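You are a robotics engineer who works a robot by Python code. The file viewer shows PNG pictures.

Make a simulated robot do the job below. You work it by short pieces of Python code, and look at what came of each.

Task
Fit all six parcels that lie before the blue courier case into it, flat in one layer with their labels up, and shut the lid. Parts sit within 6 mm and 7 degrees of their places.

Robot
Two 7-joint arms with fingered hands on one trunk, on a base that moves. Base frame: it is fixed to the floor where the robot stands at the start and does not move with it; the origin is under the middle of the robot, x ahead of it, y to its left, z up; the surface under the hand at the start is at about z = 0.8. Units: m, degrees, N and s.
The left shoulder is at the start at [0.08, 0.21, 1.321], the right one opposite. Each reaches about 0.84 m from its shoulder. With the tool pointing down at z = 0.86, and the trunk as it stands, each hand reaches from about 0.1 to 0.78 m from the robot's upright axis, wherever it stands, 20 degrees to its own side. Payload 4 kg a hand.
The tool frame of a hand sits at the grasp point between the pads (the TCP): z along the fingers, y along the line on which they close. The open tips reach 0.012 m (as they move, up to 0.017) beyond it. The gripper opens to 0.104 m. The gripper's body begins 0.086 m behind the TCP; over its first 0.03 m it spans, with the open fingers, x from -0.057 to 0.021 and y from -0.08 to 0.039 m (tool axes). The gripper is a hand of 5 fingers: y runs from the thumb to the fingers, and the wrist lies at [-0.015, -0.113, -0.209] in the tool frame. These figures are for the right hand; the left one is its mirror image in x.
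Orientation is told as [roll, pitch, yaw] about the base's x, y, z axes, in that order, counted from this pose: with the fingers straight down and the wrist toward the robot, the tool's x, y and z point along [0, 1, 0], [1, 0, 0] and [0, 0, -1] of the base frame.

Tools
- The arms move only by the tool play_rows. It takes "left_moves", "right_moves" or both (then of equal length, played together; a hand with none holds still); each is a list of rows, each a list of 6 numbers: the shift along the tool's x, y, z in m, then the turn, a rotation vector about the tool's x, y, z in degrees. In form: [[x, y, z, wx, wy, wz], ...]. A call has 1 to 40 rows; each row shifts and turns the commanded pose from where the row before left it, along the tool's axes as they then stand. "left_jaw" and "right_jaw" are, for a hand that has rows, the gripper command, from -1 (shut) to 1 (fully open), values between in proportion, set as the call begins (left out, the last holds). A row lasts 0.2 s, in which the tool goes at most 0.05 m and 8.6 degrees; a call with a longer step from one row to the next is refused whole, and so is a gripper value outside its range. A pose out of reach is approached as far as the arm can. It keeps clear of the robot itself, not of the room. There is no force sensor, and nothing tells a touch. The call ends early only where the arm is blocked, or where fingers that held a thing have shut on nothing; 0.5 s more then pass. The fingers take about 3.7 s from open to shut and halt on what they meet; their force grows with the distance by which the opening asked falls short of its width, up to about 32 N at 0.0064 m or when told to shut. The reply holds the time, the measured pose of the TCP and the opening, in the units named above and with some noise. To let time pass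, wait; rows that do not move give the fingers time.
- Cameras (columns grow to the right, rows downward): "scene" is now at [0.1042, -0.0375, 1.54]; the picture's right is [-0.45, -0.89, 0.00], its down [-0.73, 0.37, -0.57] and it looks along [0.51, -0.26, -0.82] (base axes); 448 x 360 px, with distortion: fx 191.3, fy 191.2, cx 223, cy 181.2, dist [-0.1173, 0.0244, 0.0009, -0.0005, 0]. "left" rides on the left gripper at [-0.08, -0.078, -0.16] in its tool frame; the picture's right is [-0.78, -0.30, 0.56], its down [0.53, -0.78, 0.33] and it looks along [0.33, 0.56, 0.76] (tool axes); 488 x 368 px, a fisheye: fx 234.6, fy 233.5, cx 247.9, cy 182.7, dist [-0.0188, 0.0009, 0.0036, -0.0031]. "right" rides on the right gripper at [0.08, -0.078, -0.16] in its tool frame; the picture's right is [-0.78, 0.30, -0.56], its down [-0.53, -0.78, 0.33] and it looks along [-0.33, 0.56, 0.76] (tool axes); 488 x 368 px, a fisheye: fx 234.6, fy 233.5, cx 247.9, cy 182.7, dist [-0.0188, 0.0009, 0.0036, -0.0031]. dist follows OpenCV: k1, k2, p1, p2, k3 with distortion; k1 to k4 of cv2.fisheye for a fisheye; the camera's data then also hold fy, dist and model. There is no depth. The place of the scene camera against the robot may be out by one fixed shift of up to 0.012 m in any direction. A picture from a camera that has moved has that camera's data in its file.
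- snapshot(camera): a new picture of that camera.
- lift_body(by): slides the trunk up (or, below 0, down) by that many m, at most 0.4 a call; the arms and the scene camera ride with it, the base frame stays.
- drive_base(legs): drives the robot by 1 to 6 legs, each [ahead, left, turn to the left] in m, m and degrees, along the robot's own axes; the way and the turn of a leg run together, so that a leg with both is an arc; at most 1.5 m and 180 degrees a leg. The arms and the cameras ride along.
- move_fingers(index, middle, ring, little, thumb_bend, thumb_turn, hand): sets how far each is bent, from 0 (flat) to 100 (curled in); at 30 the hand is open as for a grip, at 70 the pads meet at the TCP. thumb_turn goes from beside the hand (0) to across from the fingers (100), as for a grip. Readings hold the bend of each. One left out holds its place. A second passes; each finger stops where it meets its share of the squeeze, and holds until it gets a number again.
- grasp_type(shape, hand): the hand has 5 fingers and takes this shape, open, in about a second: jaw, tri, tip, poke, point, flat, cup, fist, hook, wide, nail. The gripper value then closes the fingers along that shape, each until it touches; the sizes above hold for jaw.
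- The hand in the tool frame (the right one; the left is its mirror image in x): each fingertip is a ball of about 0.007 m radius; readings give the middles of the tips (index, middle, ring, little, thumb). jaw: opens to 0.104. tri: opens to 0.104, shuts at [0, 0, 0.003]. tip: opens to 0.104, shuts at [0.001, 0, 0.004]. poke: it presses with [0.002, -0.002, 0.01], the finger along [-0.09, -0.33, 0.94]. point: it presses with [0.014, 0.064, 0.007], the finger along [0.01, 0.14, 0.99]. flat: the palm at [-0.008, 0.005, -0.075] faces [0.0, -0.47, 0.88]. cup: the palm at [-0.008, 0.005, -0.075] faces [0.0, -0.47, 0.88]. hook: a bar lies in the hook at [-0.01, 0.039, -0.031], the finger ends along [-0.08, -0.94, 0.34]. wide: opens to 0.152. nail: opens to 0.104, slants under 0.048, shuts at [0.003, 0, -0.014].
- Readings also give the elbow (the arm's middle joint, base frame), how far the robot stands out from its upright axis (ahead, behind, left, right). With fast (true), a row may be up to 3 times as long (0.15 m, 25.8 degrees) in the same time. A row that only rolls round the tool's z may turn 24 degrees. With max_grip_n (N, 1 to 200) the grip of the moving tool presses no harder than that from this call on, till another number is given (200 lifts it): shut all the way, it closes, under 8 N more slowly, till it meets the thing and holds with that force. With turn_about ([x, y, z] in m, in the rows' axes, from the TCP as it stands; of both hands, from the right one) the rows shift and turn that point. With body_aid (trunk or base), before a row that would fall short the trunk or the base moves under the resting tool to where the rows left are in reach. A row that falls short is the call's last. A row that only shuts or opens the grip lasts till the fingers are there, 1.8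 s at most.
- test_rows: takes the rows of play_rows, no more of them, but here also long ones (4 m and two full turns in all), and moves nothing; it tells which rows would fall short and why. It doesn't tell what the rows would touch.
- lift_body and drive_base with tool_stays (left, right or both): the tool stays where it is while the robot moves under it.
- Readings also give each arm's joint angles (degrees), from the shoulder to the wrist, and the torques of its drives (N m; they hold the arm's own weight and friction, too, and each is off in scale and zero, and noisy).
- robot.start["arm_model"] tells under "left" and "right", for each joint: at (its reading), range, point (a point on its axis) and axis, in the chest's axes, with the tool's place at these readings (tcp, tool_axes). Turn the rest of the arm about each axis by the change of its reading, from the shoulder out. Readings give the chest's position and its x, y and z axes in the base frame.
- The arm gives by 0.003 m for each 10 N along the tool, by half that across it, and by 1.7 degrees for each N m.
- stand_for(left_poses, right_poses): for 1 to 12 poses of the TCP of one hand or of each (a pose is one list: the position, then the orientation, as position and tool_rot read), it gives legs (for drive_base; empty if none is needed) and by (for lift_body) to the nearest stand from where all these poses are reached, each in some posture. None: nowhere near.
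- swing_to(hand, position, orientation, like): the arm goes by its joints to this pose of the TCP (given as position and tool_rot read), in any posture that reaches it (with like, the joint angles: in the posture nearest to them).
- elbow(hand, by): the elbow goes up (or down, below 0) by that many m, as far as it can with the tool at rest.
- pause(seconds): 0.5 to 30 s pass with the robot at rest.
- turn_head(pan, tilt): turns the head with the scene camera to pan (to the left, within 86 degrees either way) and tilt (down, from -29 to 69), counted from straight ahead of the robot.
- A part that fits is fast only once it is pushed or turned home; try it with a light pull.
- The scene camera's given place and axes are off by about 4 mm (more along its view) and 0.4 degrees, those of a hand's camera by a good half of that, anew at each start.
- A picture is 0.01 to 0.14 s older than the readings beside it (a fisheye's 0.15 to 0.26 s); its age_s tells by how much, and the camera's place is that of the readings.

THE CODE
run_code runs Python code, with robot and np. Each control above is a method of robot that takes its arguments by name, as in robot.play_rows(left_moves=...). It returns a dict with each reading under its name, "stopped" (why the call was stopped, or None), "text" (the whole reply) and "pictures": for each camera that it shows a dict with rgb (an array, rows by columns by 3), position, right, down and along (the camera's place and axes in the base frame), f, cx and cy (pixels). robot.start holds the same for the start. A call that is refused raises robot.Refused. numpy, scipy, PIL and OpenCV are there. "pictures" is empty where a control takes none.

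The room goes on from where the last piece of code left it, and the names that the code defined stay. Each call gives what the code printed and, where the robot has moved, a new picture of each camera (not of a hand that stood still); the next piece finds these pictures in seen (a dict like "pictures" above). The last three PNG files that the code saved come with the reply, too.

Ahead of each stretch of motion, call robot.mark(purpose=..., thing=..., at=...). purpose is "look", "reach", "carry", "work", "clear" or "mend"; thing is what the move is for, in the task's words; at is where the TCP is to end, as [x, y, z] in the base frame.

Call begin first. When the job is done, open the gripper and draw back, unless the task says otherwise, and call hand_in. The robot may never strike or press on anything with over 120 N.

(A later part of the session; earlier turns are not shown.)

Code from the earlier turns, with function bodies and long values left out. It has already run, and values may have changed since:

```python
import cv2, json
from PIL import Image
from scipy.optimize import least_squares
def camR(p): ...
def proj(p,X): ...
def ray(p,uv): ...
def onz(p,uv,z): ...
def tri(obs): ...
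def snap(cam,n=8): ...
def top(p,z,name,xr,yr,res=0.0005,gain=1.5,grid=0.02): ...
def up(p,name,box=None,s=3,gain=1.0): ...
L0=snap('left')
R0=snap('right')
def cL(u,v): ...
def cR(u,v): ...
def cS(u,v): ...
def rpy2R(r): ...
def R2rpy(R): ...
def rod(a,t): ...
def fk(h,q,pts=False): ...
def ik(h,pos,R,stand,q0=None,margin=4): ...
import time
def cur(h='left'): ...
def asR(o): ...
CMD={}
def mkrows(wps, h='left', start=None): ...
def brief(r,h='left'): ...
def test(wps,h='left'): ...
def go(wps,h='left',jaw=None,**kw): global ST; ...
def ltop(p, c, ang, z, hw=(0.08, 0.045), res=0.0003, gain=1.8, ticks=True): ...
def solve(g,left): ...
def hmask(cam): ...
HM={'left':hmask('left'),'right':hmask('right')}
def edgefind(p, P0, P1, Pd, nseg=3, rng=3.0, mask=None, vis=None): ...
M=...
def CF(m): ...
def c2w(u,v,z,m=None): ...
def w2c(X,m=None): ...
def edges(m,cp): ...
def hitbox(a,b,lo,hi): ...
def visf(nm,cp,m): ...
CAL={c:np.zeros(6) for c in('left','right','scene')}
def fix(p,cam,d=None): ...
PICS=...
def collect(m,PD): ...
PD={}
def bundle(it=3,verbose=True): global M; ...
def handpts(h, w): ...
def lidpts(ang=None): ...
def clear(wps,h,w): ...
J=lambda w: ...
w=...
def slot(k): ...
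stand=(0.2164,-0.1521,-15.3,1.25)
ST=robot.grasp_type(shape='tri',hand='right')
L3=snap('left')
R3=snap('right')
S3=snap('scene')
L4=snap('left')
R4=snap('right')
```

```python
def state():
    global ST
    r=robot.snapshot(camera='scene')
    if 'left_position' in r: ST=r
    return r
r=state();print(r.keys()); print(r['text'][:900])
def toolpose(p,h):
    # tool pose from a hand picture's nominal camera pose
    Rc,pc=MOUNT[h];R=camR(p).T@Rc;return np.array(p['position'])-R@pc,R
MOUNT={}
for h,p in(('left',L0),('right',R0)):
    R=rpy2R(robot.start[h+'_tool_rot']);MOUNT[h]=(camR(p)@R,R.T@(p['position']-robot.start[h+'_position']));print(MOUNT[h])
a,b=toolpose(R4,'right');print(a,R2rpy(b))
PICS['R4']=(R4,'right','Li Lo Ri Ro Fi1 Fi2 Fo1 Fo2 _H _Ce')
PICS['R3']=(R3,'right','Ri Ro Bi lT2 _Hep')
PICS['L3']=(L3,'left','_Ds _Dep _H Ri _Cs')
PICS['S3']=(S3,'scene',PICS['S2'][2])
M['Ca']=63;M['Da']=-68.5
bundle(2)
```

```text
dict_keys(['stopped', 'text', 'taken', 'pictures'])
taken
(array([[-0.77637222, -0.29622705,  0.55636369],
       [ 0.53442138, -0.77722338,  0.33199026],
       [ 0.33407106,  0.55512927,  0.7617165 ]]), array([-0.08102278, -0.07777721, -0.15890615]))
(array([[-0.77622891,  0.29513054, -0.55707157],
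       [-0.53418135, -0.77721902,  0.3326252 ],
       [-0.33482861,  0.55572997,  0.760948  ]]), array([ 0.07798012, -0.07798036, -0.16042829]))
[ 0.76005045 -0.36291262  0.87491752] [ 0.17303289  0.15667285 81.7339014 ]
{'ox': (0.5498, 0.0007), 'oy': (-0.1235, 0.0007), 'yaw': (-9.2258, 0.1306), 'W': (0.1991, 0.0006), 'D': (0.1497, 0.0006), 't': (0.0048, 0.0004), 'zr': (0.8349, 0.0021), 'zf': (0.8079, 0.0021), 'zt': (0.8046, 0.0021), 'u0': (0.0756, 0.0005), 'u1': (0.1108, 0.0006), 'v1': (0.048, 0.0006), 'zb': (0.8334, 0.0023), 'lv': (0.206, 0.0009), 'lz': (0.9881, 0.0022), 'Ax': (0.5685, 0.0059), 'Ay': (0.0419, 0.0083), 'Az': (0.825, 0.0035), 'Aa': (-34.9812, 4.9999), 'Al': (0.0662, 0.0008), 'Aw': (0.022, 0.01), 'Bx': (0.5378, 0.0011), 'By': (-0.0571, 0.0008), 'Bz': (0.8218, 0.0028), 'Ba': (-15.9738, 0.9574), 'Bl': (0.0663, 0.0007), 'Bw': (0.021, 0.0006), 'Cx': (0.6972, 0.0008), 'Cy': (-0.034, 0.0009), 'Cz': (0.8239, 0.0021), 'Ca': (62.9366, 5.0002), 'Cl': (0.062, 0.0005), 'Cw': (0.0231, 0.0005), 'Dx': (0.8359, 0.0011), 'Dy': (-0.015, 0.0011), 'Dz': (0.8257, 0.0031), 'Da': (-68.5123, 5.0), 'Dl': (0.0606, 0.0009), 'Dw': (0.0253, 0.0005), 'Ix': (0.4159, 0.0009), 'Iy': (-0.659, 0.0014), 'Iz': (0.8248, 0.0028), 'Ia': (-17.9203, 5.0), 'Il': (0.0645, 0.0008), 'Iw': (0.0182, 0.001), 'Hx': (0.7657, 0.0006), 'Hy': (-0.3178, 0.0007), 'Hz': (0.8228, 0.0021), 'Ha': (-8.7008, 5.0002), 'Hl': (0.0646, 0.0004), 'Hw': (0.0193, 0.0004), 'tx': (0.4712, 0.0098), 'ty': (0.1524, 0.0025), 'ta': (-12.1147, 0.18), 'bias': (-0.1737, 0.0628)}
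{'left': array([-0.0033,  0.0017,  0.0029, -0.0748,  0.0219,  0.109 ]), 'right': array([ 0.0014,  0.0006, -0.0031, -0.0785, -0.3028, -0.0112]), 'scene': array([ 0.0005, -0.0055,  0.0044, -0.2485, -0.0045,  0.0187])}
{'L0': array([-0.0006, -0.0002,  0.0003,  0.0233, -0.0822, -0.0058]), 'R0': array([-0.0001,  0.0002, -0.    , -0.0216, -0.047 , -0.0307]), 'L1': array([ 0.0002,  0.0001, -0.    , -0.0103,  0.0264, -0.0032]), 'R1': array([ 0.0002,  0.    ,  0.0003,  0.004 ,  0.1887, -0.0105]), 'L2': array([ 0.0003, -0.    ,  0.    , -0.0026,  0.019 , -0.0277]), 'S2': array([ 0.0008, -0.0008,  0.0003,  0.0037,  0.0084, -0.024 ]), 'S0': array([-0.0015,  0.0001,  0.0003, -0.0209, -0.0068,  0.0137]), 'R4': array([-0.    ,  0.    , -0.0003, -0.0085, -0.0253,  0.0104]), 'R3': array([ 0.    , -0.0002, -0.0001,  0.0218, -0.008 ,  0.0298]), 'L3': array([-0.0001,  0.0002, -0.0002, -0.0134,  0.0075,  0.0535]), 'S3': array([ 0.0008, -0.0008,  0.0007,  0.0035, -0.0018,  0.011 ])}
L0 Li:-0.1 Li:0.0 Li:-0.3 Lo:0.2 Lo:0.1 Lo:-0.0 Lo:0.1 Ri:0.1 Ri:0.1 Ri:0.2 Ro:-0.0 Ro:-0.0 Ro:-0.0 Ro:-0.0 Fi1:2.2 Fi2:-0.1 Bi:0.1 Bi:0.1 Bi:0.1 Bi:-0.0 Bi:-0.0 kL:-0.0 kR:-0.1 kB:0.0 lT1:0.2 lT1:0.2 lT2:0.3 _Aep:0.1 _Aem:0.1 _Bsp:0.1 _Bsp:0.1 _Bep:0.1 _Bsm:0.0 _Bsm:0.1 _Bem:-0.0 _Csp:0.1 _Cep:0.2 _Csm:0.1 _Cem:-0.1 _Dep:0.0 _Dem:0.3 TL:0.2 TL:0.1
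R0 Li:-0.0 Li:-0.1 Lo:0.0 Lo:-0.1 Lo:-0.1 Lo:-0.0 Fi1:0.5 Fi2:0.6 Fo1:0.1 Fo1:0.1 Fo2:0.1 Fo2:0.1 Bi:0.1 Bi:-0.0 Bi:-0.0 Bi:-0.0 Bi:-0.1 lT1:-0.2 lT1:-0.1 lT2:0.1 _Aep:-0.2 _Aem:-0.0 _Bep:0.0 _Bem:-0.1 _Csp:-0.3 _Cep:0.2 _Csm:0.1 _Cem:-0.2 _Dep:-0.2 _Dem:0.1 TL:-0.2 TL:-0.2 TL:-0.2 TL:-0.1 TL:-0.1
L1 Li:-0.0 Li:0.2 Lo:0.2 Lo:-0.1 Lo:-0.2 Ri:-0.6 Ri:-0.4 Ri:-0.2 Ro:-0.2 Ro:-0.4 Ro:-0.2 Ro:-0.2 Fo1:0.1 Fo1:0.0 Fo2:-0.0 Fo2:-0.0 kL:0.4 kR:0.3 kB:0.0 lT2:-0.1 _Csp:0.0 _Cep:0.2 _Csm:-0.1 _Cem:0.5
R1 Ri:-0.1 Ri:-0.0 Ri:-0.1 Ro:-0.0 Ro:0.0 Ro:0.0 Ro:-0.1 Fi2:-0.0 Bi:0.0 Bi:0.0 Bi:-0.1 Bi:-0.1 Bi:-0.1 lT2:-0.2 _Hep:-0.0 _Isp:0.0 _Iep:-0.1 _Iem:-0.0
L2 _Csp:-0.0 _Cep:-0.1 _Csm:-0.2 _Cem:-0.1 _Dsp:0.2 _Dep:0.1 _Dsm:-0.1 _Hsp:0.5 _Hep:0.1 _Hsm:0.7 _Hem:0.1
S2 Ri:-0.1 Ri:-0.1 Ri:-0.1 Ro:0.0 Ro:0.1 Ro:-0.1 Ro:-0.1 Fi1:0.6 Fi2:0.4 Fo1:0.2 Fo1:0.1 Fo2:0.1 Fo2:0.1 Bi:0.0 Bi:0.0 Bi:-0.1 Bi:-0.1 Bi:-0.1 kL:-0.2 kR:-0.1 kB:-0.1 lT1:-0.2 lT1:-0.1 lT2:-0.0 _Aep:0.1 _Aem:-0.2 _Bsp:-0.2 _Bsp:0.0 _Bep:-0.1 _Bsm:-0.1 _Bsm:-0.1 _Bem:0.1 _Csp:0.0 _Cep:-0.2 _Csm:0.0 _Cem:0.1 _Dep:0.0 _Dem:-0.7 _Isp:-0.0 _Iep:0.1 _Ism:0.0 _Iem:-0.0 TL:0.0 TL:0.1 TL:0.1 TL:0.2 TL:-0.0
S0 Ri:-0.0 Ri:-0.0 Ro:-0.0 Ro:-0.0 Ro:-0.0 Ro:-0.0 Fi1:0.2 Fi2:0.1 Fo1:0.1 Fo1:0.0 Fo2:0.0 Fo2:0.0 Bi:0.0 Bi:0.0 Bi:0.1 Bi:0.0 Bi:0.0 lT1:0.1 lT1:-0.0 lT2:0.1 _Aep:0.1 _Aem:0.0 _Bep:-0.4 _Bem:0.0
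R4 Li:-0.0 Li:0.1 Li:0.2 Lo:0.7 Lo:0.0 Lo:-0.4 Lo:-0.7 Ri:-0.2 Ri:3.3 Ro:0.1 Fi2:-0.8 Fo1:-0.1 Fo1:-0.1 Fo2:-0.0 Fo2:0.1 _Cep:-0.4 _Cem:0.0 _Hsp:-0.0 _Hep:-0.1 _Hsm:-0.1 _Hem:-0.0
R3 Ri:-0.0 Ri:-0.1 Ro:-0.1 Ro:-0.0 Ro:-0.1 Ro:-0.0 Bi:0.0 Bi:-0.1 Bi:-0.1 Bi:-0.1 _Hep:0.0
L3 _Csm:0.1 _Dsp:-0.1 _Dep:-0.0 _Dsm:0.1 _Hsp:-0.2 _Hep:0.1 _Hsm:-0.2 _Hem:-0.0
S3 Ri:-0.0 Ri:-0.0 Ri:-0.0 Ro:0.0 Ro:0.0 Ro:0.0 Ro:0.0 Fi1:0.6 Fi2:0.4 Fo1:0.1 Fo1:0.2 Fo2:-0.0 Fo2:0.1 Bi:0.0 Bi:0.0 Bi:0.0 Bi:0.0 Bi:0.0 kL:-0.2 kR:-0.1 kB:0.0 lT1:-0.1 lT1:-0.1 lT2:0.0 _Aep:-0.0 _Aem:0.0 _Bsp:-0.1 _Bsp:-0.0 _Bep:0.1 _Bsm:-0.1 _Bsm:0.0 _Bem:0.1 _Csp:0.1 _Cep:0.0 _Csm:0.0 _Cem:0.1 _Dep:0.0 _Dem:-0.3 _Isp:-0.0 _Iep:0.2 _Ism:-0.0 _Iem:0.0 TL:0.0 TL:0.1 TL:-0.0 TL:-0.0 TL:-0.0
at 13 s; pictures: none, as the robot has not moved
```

```python
for n in 'R0 R1 R3 R4 L0 L1 L2 L3 L4'.split():
    p=globals()[n];print(n,p['position'].round(4),p['along'].round(4))
def nomR(h):
    a=np.array([0.334,0.5555,0.7615]);a/=np.linalg.norm(a)
    return a
Rc=(MOUNT['left'][0]+np.diag([-1,1,1])@MOUNT['right'][0]@np.diag([-1,1,1]))/2;U,_,V=np.linalg.svd(Rc);Rc=U@V
MOUNT={'left':(Rc,np.array([-.08,-.078,-.16])),'right':(np.diag([-1,1,1])@Rc@np.diag([-1,1,1]),np.array([.08,-.078,-.16]))}
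for n in 'R0 R1 R3 R4 L0 L1 L2 L3 L4'.split():
    a,b=toolpose(globals()[n],'left' if n[0]=='L' else 'right');print(n,a.round(4),R2rpy(b).round(2))
print(CMD['right'][0],R2rpy(CMD['right'][1]))
def tipsW(p,h,st): 
    a,b=toolpose(p,h);return a+np.array(st[h+'_fingertips'])@b.T
def crop(p,X,half=14,s=14,rad=.007,gain=2.2):
    uv=proj(p,X);x0,y0=int(uv[0])-half,int(uv[1])-half
    im=np.ascontiguousarray(up(p,None,(x0,y0,x0+2*half,y0+2*half),s,gain))
    d=X-p['position'];d/=np.linalg.norm(d);e1=np.cross(d,[0,0,1]);e1/=np.linalg.norm(e1);e2=np.cross(d,e1)
    for t in np.linspace(0,2*np.pi,24):
        c=(proj(p,X+rad*(np.cos(t)*e1+np.sin(t)*e2))-[x0,y0]+.5)*s;cv2.circle(im,(int(c[0]),int(c[1])),2,(255,0,0),-1)
    return im
TL_=tipsW(L4,'left',ST);TR_=tipsW(R4,'right',ST)
l,r_=fix(L4,'left'),fix(R4,'right')
Image.fromarray(np.vstack([np.hstack([crop(l,TL_[0]),crop(l,TL_[4]),crop(l,TR_[0]),crop(l,TR_[1])]),np.hstack([crop(r_,TR_[0]),crop(r_,TR_[4]),crop(r_,TL_[0]),crop(r_,TL_[4])])])).save('s.png')
```

```text
R0 [ 0.261  -0.2809  1.2229] [ 0.5544 -0.3335 -0.7625]
R1 [ 0.3899 -0.4872  1.2227] [ 0.4461 -0.4683 -0.7627]
R3 [ 0.3899 -0.4888  1.1536] [ 0.4444 -0.4693 -0.763 ]
R4 [ 0.6722 -0.4285  1.0358] [ 0.4087  0.5001 -0.7635]
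L0 [ 0.4252 -0.135   1.2915] [ 0.5538  0.3354 -0.7621]
L1 [ 0.5876 -0.394   1.2925] [ 0.6235  0.1769 -0.7616]
L2 [ 0.7787 -0.1237  1.2001] [ 0.6125 -0.2096 -0.7622]
L3 [ 0.778  -0.1242  1.1291] [ 0.612  -0.2094 -0.7626]
L4 [ 0.7797 -0.1232  1.1294] [ 0.6125 -0.2092 -0.7622]
R0 [ 0.3388 -0.3607  1.0627] [ 0.09  0.07 -0.02]
R1 [ 0.4437 -0.5847  1.0625] [  0.08   0.09 -15.36]
R3 [ 0.4434 -0.5865  0.9934] [  0.01   0.17 -15.42]
R4 [ 0.7621 -0.3631  0.8754] [ 0.16  0.13 81.72]
L0 [ 0.5029 -0.0548  1.1314] [ 0.09  0.13 -0.02]
L1 [ 0.6839 -0.3372  1.1326] [  0.15   0.11 -15.44]
L2 [ 0.89   -0.1318  1.04  ] [  0.05   0.12 -50.07]
L3 [ 0.8892 -0.1323  0.9689] [ -0.03   0.11 -49.98]
L4 [ 0.891  -0.1313  0.9693] [  0.02   0.11 -50.  ]
[ 0.76540092 -0.36388725  0.875     ] [ 0.   0.  81.5]
at 13 s; pictures: s.png
```

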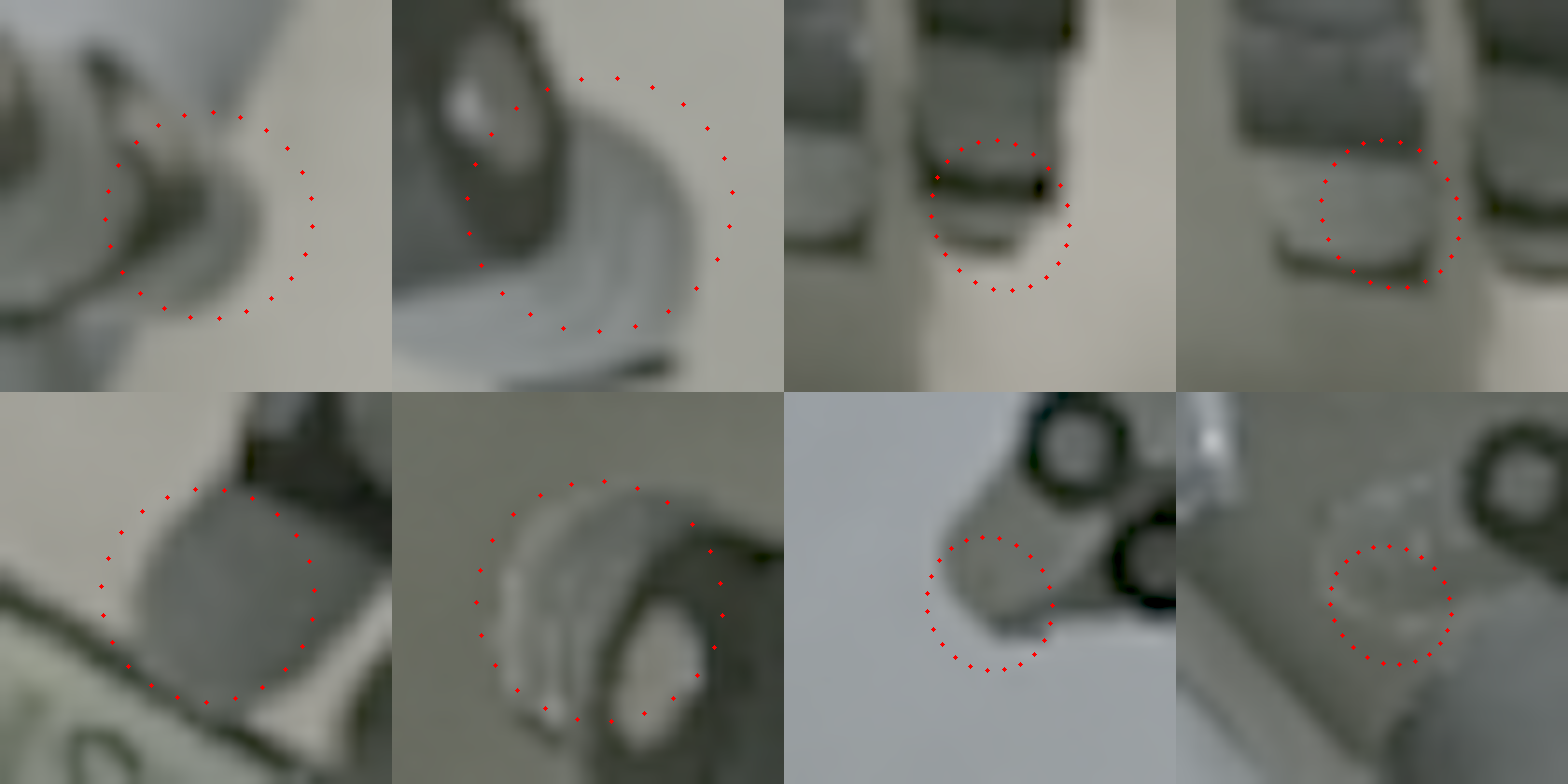

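```python
PT={'L4':[(X,proj(l,X)+o,own) for X,o,own in [(TL_[0],(-3.1,0),1),(TL_[4],(-2.5,2),1),(TR_[0],(-1.3,-2.3),0),(TR_[1],(-2.5,0),0)]],
    'R4':[(X,proj(r_,X)+o,own) for X,o,own in [(TR_[0],(1.8,0),1),(TR_[4],(1.3,.7),1),(TL_[0],(.9,-2),0),(TL_[4],(-.4,-2.3),0)]]}
def collect(m,PD,names=None,rng=2.5):
    obs={}
    for n in names or PICS:
        p,cam,sel=PICS[n]
        q=fix(p,cam,CAL[cam]+PD.get(n,0));E=edges(m,q['position']);obs[n]=[]
        for nm,(a,b,d) in E.items():
            if any(nm.startswith(s) for s in sel.split()):
                ns=max(1,int(round(np.linalg.norm(b-a)/(0.022 if nm[0]=='_' else 0.035 if nm!='TL' else .1))))
                for o in edgefind(q,a,b,d,ns,rng,p.get('mask',HM.get(cam)),visf(nm,q['position'],m)): obs[n].append((nm,)+o)
    return obs
M['tipdz']=0.
def bundle(it=2,verbose=()):
    global M
    keys=list(M);cams=list(CAL);names=list(PICS)
    for _ in range(it):
        obs=collect(M,PD);M0=dict(M)
        def un(x):
            m=dict(zip(keys,x[:len(keys)]));r=x[len(keys):].reshape(-1,6);return m,dict(zip(cams,r[:3])),dict(zip(names,r[3:]))
        def f(x,det=False):
            m,cal,pd=un(x);res=[];D_={}
            for n in names:
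                p,cam,_s=PICS[n];q=fix(p,cam,cal[cam]+pd[n]);E=edges(m,q['position'])
                res.append(pd[n]/([.0009]*3+[.06]*3 if cam!='scene' else [.003]*3+[.1]*3))
                for X,uv,own in PT.get(n,[]): res.append((proj(fix(p,cam,cal[cam]) if own else q,X+[0,0,m['tipdz']])-uv)/(0.9 if own else 1.1))
                if not obs[n]: continue
                X=np.array([E[o[0]][0]+(E[o[0]][1]-E[o[0]][0])*o[1] for o in obs[n]])
                e=((proj(q,X)-np.array([o[2] for o in obs[n]]))*np.array([o[3] for o in obs[n]])).sum(1)+m['bias']
                z=e/np.array([.5 if (o[0][0]=='_' and o[0][2]=='s') else .3 for o in obs[n]]);res.append(np.sign(z)*np.sqrt(np.log1p(z*z)));D_[n]=[(o[0],round(v,1)) for o,v in zip(obs[n],e)]
            for c in cams: res.append(cal[c]/([.002]*3+[.25]*3 if c!='scene' else [.007]*3+[.4]*3))
            res.append([(m[k]-M0[k])/(5 if (k[-1]=='a' or k=='yaw') else .3 if k=='bias' else .01) for k in keys]);res.append([(m['t']-.004)/.001,m['bias']/.2,m['tipdz']/.0015]+[(m[k+'z']-m['Cz'])/.002 for k in 'ABDHI'])
            return D_ if det else np.concatenate(res)
        x0=np.r_[[M[k] for k in keys],np.concatenate([CAL[c] for c in cams]),np.concatenate([PD.get(n,np.zeros(6)) for n in names])]
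        s=least_squares(f,x0,x_scale='jac',max_nfev=7)
        m,cal,pd=un(s.x);M=m;CAL.update(cal);PD.update(pd)
    sd=np.sqrt(np.diag(np.linalg.pinv(s.jac.T@s.jac)))
    print(' '.join('%s=%.4f(%.4f)'%(k,M[k],sd[i]) for i,k in enumerate(keys)));print({c:CAL[c].round(4) for c in cams})
    for h in('left','right'): print(h,'mount shift in tool mm',(MOUNT[h][0].T@CAL[h][:3]*1000).round(1))
    for n,v in f(s.x,True).items():
        if n in verbose: print(n,PD[n].round(4),' '.join('%s:%.1f'%a for a in v))
PICS['L4']=(L4,'left','_Ds _Dep _H Ri _Cs')
t=time.time();bundle(2,['R4','L4']);print(time.time()-t)
def FP(n): return fix(PICS[n][0],PICS[n][1],CAL[PICS[n][1]]+PD.get(n,0))
def overlay(q,name,box,s,extra=(),gain=2):
    im=np.ascontiguousarray(up(q,None,box,s,gain));W,D,t=M['W'],M['D'],M['t']
    def poly(P,col):
        P=np.array(P)
        for a,b in zip(P,np.roll(P,-1,0)):
            for c in (proj(q,np.linspace(a,b,max(3,int(np.linalg.norm(a-b)/.004))))-box[:2]+.5)*s: cv2.circle(im,(int(c[0]),int(c[1])),1,col,-1)
    rect=lambda u0,u1,v0,v1,z:[c2w(u0,v0,z),c2w(u1,v0,z),c2w(u1,v1,z),c2w(u0,v1,z)]
    poly(rect(0,W,0,D,M['zr']),(255,0,0));poly(rect(-t,W+t,-t,D+t,M['zr']),(255,128,0));poly(rect(0,W,0,D,M['zf']),(0,255,0));poly(rect(M['u0'],M['u1'],0,M['v1'],M['zb']),(255,0,255))
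    for P in extra: poly(P,(255,255,0))
    if name: Image.fromarray(im).save(name)
    return im
overlay(FP('R4'),'r.png',(20,10,280,240),5)
Image.fromarray(np.vstack([ltop(FP(n),(M['Hx'],M['Hy']),M['Ha'],M['zt']+.011,(.065,.03),.00015) for n in('R4','L4','L2')])).save('l.png')
```

```text
ox=0.5505(0.0007) oy=-0.1240(0.0007) yaw=-9.2678(0.1325) W=0.1988(0.0006) D=0.1494(0.0006) t=0.0047(0.0004) zr=0.8340(0.0012) zf=0.8070(0.0013) zt=0.8033(0.0014) u0=0.0757(0.0006) u1=0.1107(0.0006) v1=0.0479(0.0006) zb=0.8320(0.0018) lv=0.2055(0.0010) lz=0.9869(0.0014) Ax=0.5695(0.0058) Ay=0.0413(0.0082) Az=0.8230(0.0021) Aa=-34.9636(5.0000) Al=0.0661(0.0008) Aw=0.0220(0.0100) Bx=0.5380(0.0009) By=-0.0578(0.0008) Bz=0.8220(0.0019) Ba=-15.9501(1.7052) Bl=0.0662(0.0007) Bw=0.0211(0.0009) Cx=0.6978(0.0008) Cy=-0.0346(0.0007) Cz=0.8229(0.0013) Ca=62.9713(1.0644) Cl=0.0619(0.0006) Cw=0.0230(0.0006) Dx=0.8364(0.0009) Dy=-0.0154(0.0009) Dz=0.8236(0.0020) Da=-69.7564(1.2455) Dl=0.0609(0.0009) Dw=0.0250(0.0006) Ix=0.4163(0.0010) Iy=-0.6587(0.0016) Iz=0.8234(0.0022) Ia=-17.8444(1.9513) Il=0.0645(0.0008) Iw=0.0186(0.0013) Hx=0.7658(0.0006) Hy=-0.3187(0.0006) Hz=0.8219(0.0012) Ha=-7.1696(1.0423) Hl=0.0647(0.0004) Hw=0.0193(0.0005) tx=0.4709(0.0098) ty=0.1524(0.0026) ta=-12.1284(0.1957) bias=-0.1462(0.0638) tipdz=0.0011(0.0010)
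{'left': array([-0.0012,  0.0011,  0.0038, -0.0722, -0.0988,  0.1778]), 'right': array([ 0.0002,  0.0008, -0.0016, -0.0764, -0.2174,  0.0817]), 'scene': array([ 0.0009, -0.0042,  0.0062, -0.1491, -0.0104,  0.0437])}
left mount shift in tool mm [2.8 1.6 2.6]
right mount shift in tool mm [-0.1 -1.5 -1.1]
R4 [ 0.      0.0009 -0.0011 -0.0208 -0.01    0.0316] Li:-0.1 Li:0.0 Li:0.1 Lo:0.7 Lo:0.0 Lo:-0.3 Lo:-0.6 Ri:0.1 Ri:-0.1 Ro:-0.1 Ro:-0.0 Ro:0.1 Ro:0.3 Fi2:-0.8 Fo1:-0.1 Fo1:-0.1 Fo2:0.0 Fo2:0.1 _Cep:-0.3 _Cem:0.0 _Hsp:-0.2 _Hsp:0.2 _Hep:-0.1 _Hsm:-0.1 _Hsm:0.2 _Hem:-0.1
L4 [ 0.001  -0.     -0.0005  0.0106  0.0286  0.0097] _Csm:0.0 _Csm:-0.1 _Dsp:-0.6 _Dsp:0.3 _Dep:-0.0 _Dsm:-0.3 _Dsm:0.3 _Hsp:2.4 _Hsp:-0.0 _Hep:0.1 _Hsm:-0.1 _Hsm:-0.0 _Hem:-0.0
14.759955406188965
at 13 s; pictures: r.png, l.png
```

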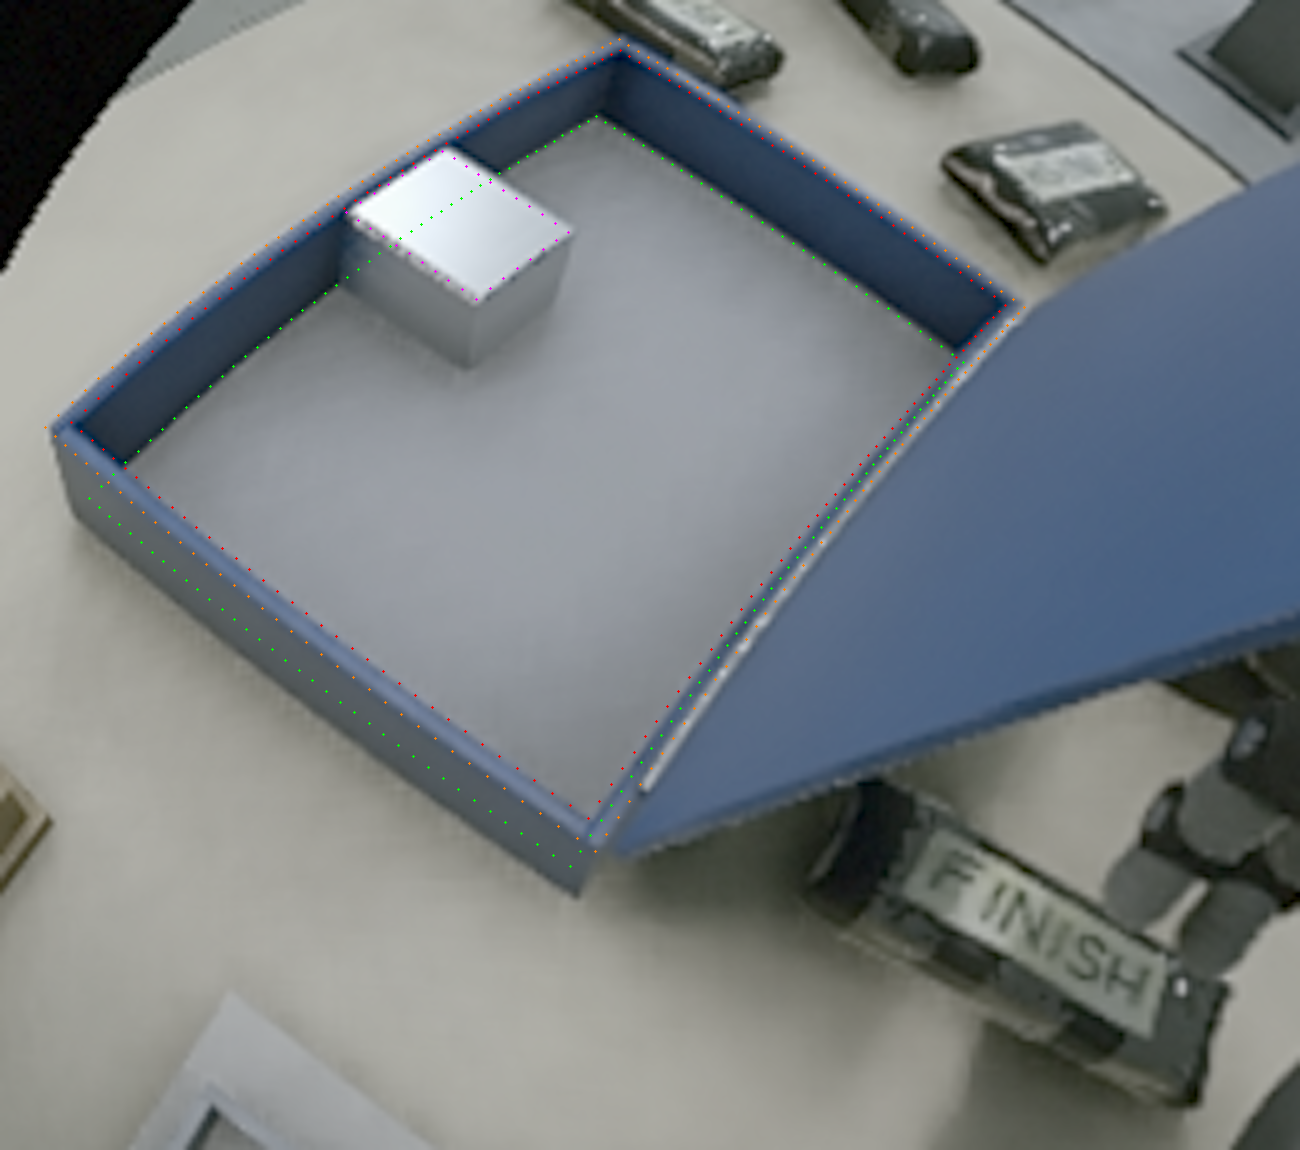

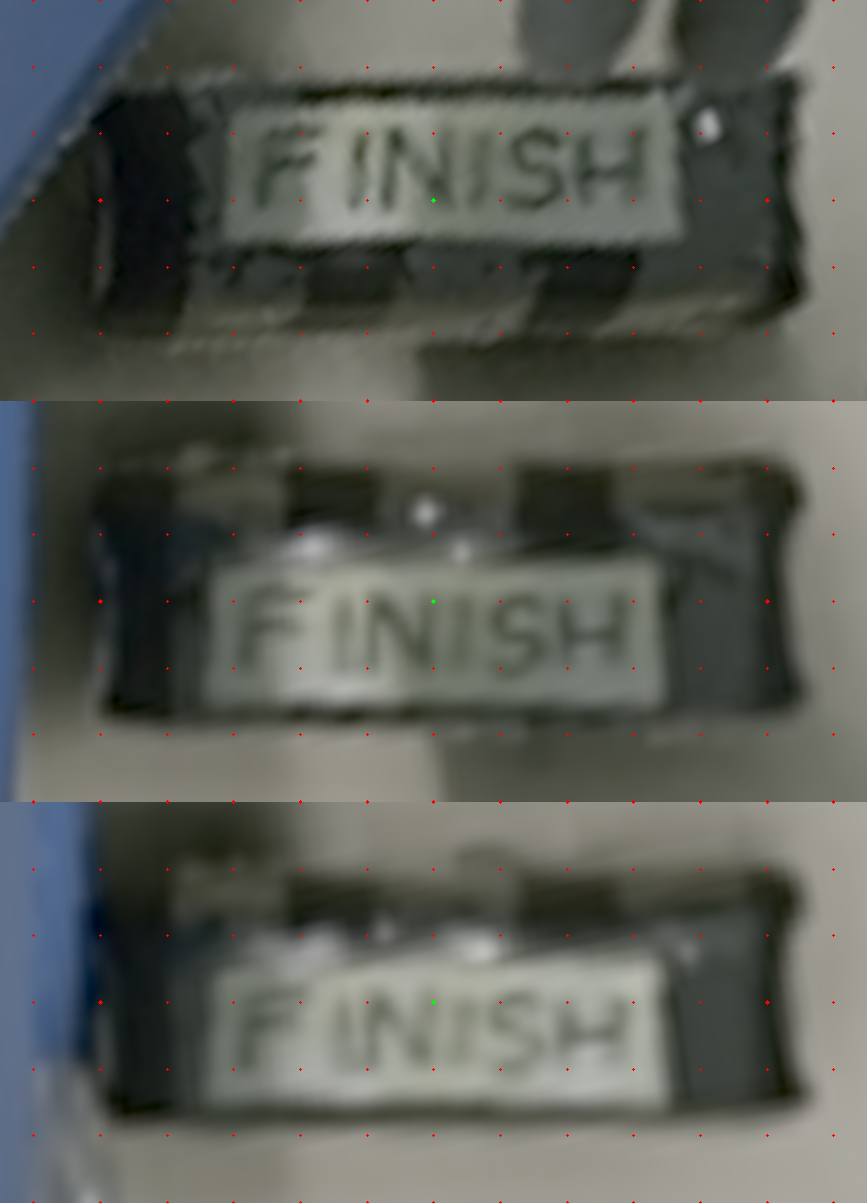

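```python
def slot(k):
    c=0.0122;cc={'A':(1.5,6),'H':(4.5,4.5),'I':(8,10.5),'B':(14.5,8),'C':(9.5,6.5),'D':(12.5,2)}[k]
    return M['W']/2+(cc[0]-8)*c,M['D']/2+(cc[1]-6)*c
def truepose(n): return toolpose(fix(PICS[n][0],PICS[n][1],PD[n]),PICS[n][1])
def sync(n):
    h=PICS[n][1];p=truepose(n)[0];print('sync mm',((p-CMD[h][0])*1000).round(1));CMD[h]=(p,CMD[h][1])
def dirv(a): return np.array([np.cos(np.radians(a)),np.sin(np.radians(a)),0])
def mark(p,t,at): robot.mark(purpose=p,thing=t,at=[round(float(a),4) for a in at])
Z=lambda z:np.array([0,0,z])
def grip(h,jaw,n=1,**kw):
    global ST
    ST=robot.play_rows(**{h+'_moves':[[0]*6]*n,h+'_jaw':float(jaw)},**kw);brief(ST,h);return ST
sync('R4')
cH=np.array([M['Hx'],M['Hy'],0])+.0022*dirv(-7)
gH=cH+.006*dirv(-7)+Z(.8198)
w=[(gH+Z(.029),83,.03),(gH+Z(.008),83,.021),(gH,83,.01)]
t=test(w,'right');clear(w,'right',.055)
if 'every row' in t:
    mark('reach','parcel behind the lid',gH)
    r=go(w,'right')
    if not r['stopped']:
        R5=snap('right');L5=snap('left')
        grip('right',-1,max_grip_n=10)
        R6=snap('right');L6=snap('left')
        Image.fromarray(np.hstack([up(R5,None,(130,130,330,330),4,2),up(R6,None,(130,130,330,330),4,2)])).save('r.png')
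        Image.fromarray(np.hstack([up(L5,None,(360,70,460,170),8,2),up(L6,None,(360,70,460,170),8,2)])).save('l.png')
```

```text
sync mm [-3.3 -0.6  0.9]
4 rows: every row is in reach
right fingertips at the last pose, as now bent (base frame): [[0.771, -0.282, 0.816], [0.789, -0.285, 0.816], [0.8, -0.328, 0.876], [0.812, -0.331, 0.881], [0.771, -0.354, 0.817]]
lid clearance mm [(21, 31), (23, 37), (25, 37), (28, 48)]
t 15.0 stopped None pos [0.7729, -0.3181, 0.8202] rot [0.4, -0.1, 82.8] w 0.0558 
 q [-7.4, 57.9, -9.8, 20.3, 46.3, -78.8, -95.1] elbow [0.4756, -0.4118, 1.0758] chest [0.2171, -0.1515, 1.2504] 
 tq [-0.19, 18.31, 1.07, 7.37, 0.63, -0.06, 0.02] bend [48.0, 48.0, 95.0, 96.0, 49.0, 100.0] 
 tips [[0.0082, 0.0352, 0.004], [-0.009, 0.035, 0.0037], [-0.0254, -0.0074, -0.0561], [-0.0368, -0.0078, -0.061], [-0.0002, -0.0368, 0.0037]]
 err mm [-1.   1.6  0.4]
t 16.9 stopped None pos [0.773, -0.318, 0.8201] rot [0.3, -0.1, 82.8] w 0.0284 
 q [-7.4, 58.0, -9.8, 20.2, 46.3, -78.8, -95.2] elbow [0.4756, -0.4118, 1.0758] chest [0.2172, -0.1514, 1.2504] 
 tq [-0.18, 18.07, 1.3, 7.37, 0.66, -0.03, 0.02] bend [60.0, 60.0, 98.0, 99.0, 58.0, 100.0] 
 tips [[0.0077, 0.0197, 0.0036], [-0.0085, 0.0201, 0.0038], [-0.0252, -0.0073, -0.0607], [-0.0367, -0.0077, -0.0657], [0.0008, -0.0228, 0.0027]]
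at 17 s; pictures: scene, right, r.png, l.png
```

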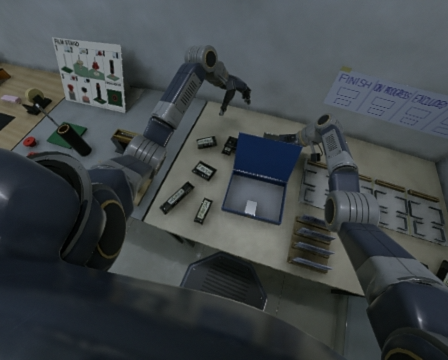

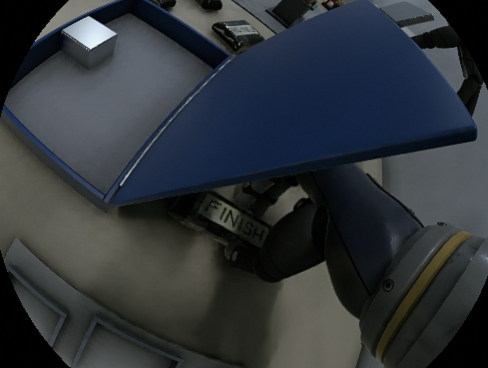

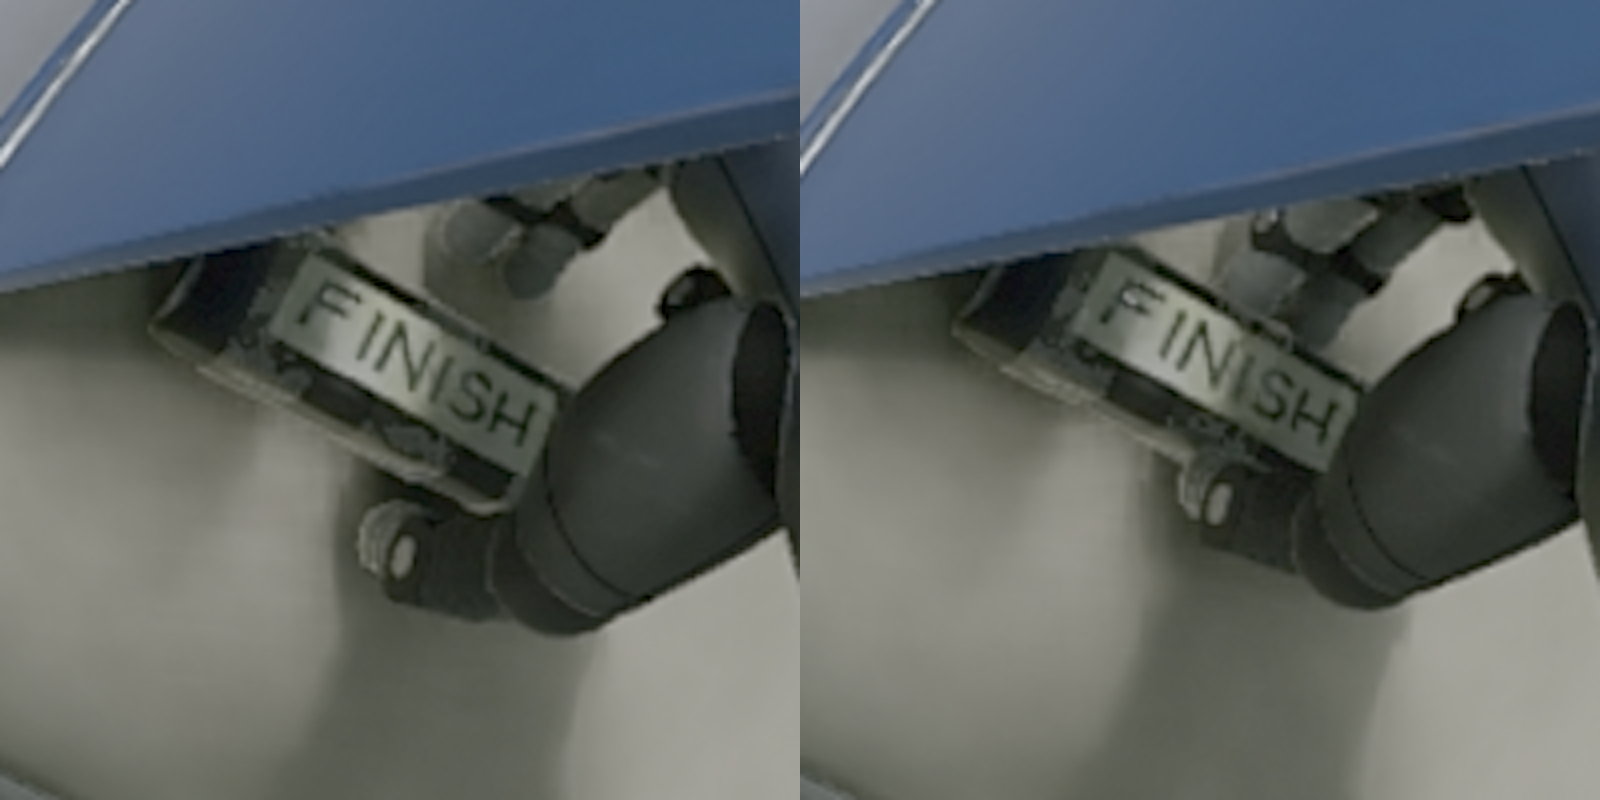

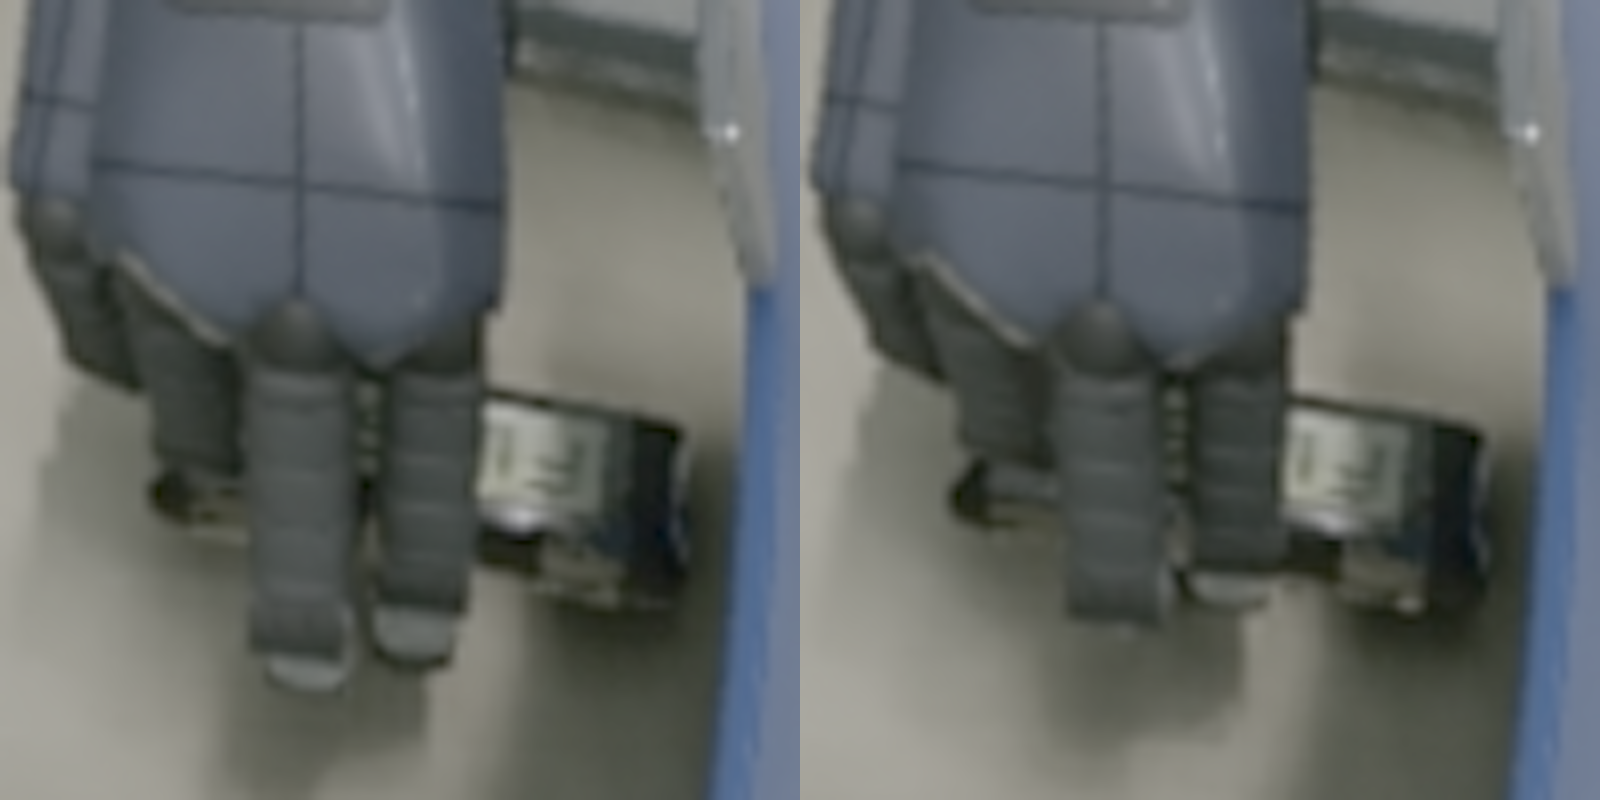

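```python
from scipy.interpolate import CubicSpline, PchipInterpolator
def smooth(wps,h,step=0.04,dang=7.5,ease=(True,True)):
    # smooth path through way points (pos, rpy or yaw), eased at the ends
    p0,R0_=CMD.get(h) or cur(h)
    P=np.array([p0]+[w[0] for w in wps]);O=np.array([R2rpy(R0_)]+[[0,0,w[1]] if np.ndim(w[1])==0 else w[1] for w in wps],float)
    O[0,2]+=360*np.round((O[1,2]-O[0,2])/360)
    d=np.maximum(np.linalg.norm(np.diff(P,axis=0),axis=1)/step,np.linalg.norm(np.diff(O,axis=0),axis=1)/dang)
    s=np.r_[0,np.cumsum(d)];fp=PchipInterpolator(s,P);fo=PchipInterpolator(s,O)
    ss=np.linspace(0,s[-1],600);c=np.r_[0,np.cumsum(np.maximum(np.linalg.norm(np.diff(fp(ss),axis=0),axis=1)/step,np.linalg.norm(np.diff(fo(ss),axis=0),axis=1)/dang))]
    cm=(c[1:]+c[:-1])/2;v=np.ones_like(cm)
    if ease[0]: v=np.minimum(v,np.sqrt(.02+.55*cm))
    if ease[1]: v=np.minimum(v,np.sqrt(.02+.55*(c[-1]-cm)))
    T=np.r_[0,np.cumsum(np.diff(c)/v)];n=int(np.ceil(T[-1]))
    return [(fp(x),fo(x),0.0499,8.55) for x in np.interp(np.linspace(0,T[-1],n+1)[1:],T,ss)]
uH,vH=slot('H');yc=M['yaw']
w=smooth([(gH+Z(.022)+[0,-.008,0],83),(c2w(.24,.245,.88),82),(c2w(.287,.19,.89),81),(c2w(.25,.09,.89),81),(c2w(.14,.066,.878),81),(c2w(uH,vH+.006,.86),90+yc)],'right')
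t=test(w,'right');clear(w,'right',.03)
if 'every row' in t:
    mark('carry','parcel',c2w(uH,vH+.006,.825))
    r=go(w,'right')
    R7=snap('right');S7=snap('scene');up(R7,'r.png',None,2.5,1.8)
```

```text
16 rows: every row is in reach
right fingertips at the last pose, as now bent (base frame): [[0.6, -0.167, 0.856], [0.617, -0.17, 0.856], [0.628, -0.199, 0.92], [0.639, -0.202, 0.926], [0.6, -0.211, 0.857]]
lid clearance mm [(26, 37), (28, 37), (27, 28), (25, 22), (20, 5), (22, 3), (27, 9), (33, 20), (39, 20), (42, 21), (47, 21), (52, 21), (55, 21), (54, 21), (52, 21), (51, 21)]
t 18.2 stopped stopped in row 5 (right hand): the held thing left the tool; the commanded pose is now the measured one pos [0.7539, -0.3953, 0.8801] rot [0.1, -0.2, 82.3] w 0.0056 
 q [2.5, 54.7, -9.7, 37.7, 45.0, -94.0, -92.3] elbow [0.4564, -0.4487, 1.0622] chest [0.2174, -0.153, 1.2504] 
 tq [-0.31, 18.6, 1.18, 6.98, 0.65, -0.04, -0.05] bend [66.0, 67.0, 95.0, 97.0, 67.0, 100.0] 
 tips [[0.0089, 0.011, 0.0046], [-0.0094, 0.0095, 0.0039], [-0.0248, -0.0076, -0.0563], [-0.0352, -0.0084, -0.0616], [-0.0005, -0.0117, 0.0031]]
 err mm [ 150.9 -205.3   20.1]
at 18 s; pictures: scene, right, r.png
```

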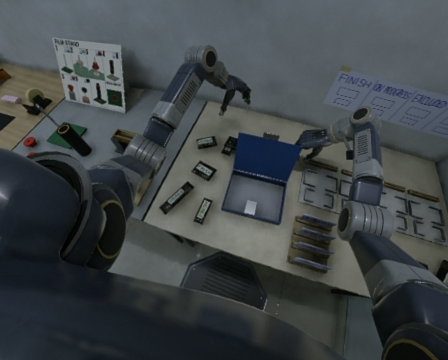

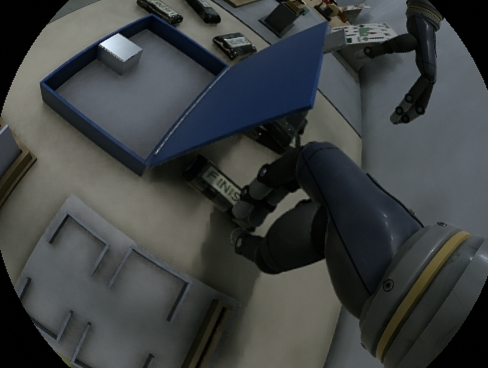

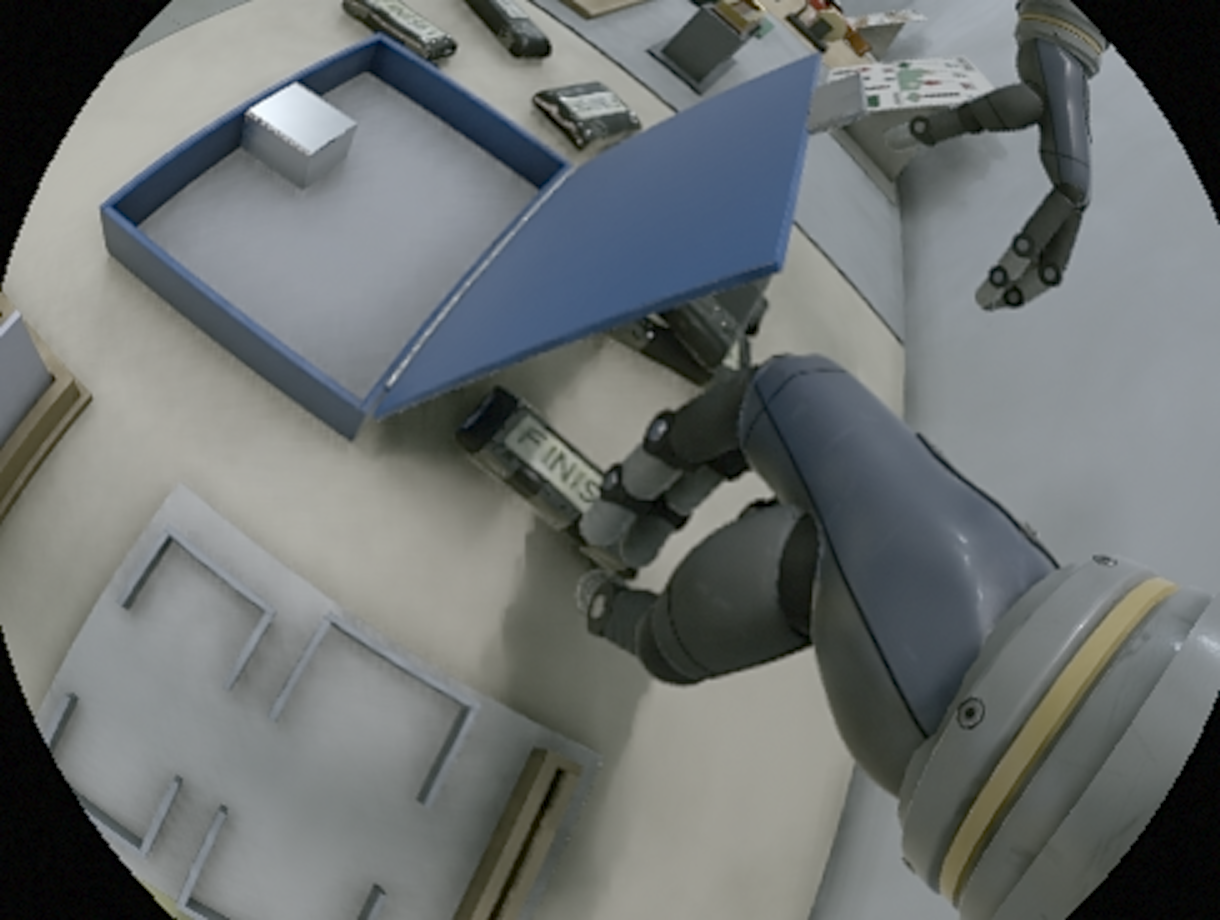

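```python
L7=snap('left')
PICS['R5']=(R5,'right','Li Ri Ro Fi1 Fi2 _Hs _Hem')
PICS['R7']=(R7,'right','Li Lo Ri Ro Fi1 Fi2 Fo1 Fo2 _Ce')
bundle(2,['R5','R7'])
Image.fromarray(np.vstack([ltop(q,(.765,-.335),-18,M['zt']+.010,(.07,.035),.00015) for q in(FP('R7'),fix(L7,'left',CAL['left']+PD['L4']))])).save('l.png')
up(R7,'r.png',(125,0,275,70),10,2.2)
Image.fromarray(np.hstack([up(L4,None,(360,70,460,170),8,2),up(L7,None,(360,70,460,170),8,2)])).save('s.png')
print(L7['position'],L4['position'])
```

```text
ox=0.5508(0.0006) oy=-0.1244(0.0006) yaw=-9.2489(0.1266) W=0.1991(0.0005) D=0.1494(0.0005) t=0.0046(0.0003) zr=0.8336(0.0012) zf=0.8070(0.0012) zt=0.8030(0.0013) u0=0.0755(0.0006) u1=0.1108(0.0006) v1=0.0479(0.0006) zb=0.8319(0.0017) lv=0.2056(0.0010) lz=0.9866(0.0014) Ax=0.5699(0.0058) Ay=0.0411(0.0082) Az=0.8228(0.0021) Aa=-34.9657(5.0000) Al=0.0662(0.0007) Aw=0.0220(0.0100) Bx=0.5383(0.0009) By=-0.0582(0.0008) Bz=0.8217(0.0019) Ba=-15.9119(1.7033) Bl=0.0662(0.0008) Bw=0.0212(0.0009) Cx=0.6981(0.0007) Cy=-0.0351(0.0007) Cz=0.8226(0.0012) Ca=63.0433(1.0451) Cl=0.0621(0.0006) Cw=0.0229(0.0005) Dx=0.8366(0.0009) Dy=-0.0159(0.0009) Dz=0.8234(0.0020) Da=-69.7335(1.2356) Dl=0.0609(0.0009) Dw=0.0250(0.0006) Ix=0.4167(0.0010) Iy=-0.6594(0.0015) Iz=0.8232(0.0021) Ia=-17.7439(1.9794) Il=0.0644(0.0008) Iw=0.0187(0.0013) Hx=0.7660(0.0005) Hy=-0.3194(0.0005) Hz=0.8219(0.0012) Ha=-6.6780(0.9857) Hl=0.0648(0.0004) Hw=0.0191(0.0004) tx=0.4707(0.0098) ty=0.1516(0.0025) ta=-12.0434(0.1935) bias=-0.1297(0.0556) tipdz=0.0013(0.0010)
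{'left': array([-0.0013,  0.0012,  0.004 , -0.0275, -0.0833,  0.1308]), 'right': array([ 0.0001,  0.0007, -0.0013, -0.0512, -0.1431,  0.062 ]), 'scene': array([ 0.0013, -0.0044,  0.0065, -0.1556, -0.0066,  0.0169])}
left mount shift in tool mm [2.9 1.7 2.7]
right mount shift in tool mm [-0.  -1.2 -0.8]
R5 [-0.0007 -0.0001  0.0017 -0.0316 -0.0084 -0.0227] Li:0.5 Li:0.3 Li:0.2 Ri:0.1 Ri:0.1 Ro:-0.0 Ro:-0.0 Ro:0.1 _Hsp:-0.3 _Hsm:-0.0
R7 [ 0.0011 -0.0018 -0.0011  0.0574  0.019   0.034 ] Li:-1.0 Li:-1.1 Li:-1.2 Lo:0.9 Lo:-0.1 Lo:-0.1 Lo:0.2 Fo2:0.1 _Cem:0.1
[ 0.7765 -0.1241  1.1298] [ 0.7797 -0.1232  1.1294]
at 18 s; pictures: l.png, r.png, s.png
```

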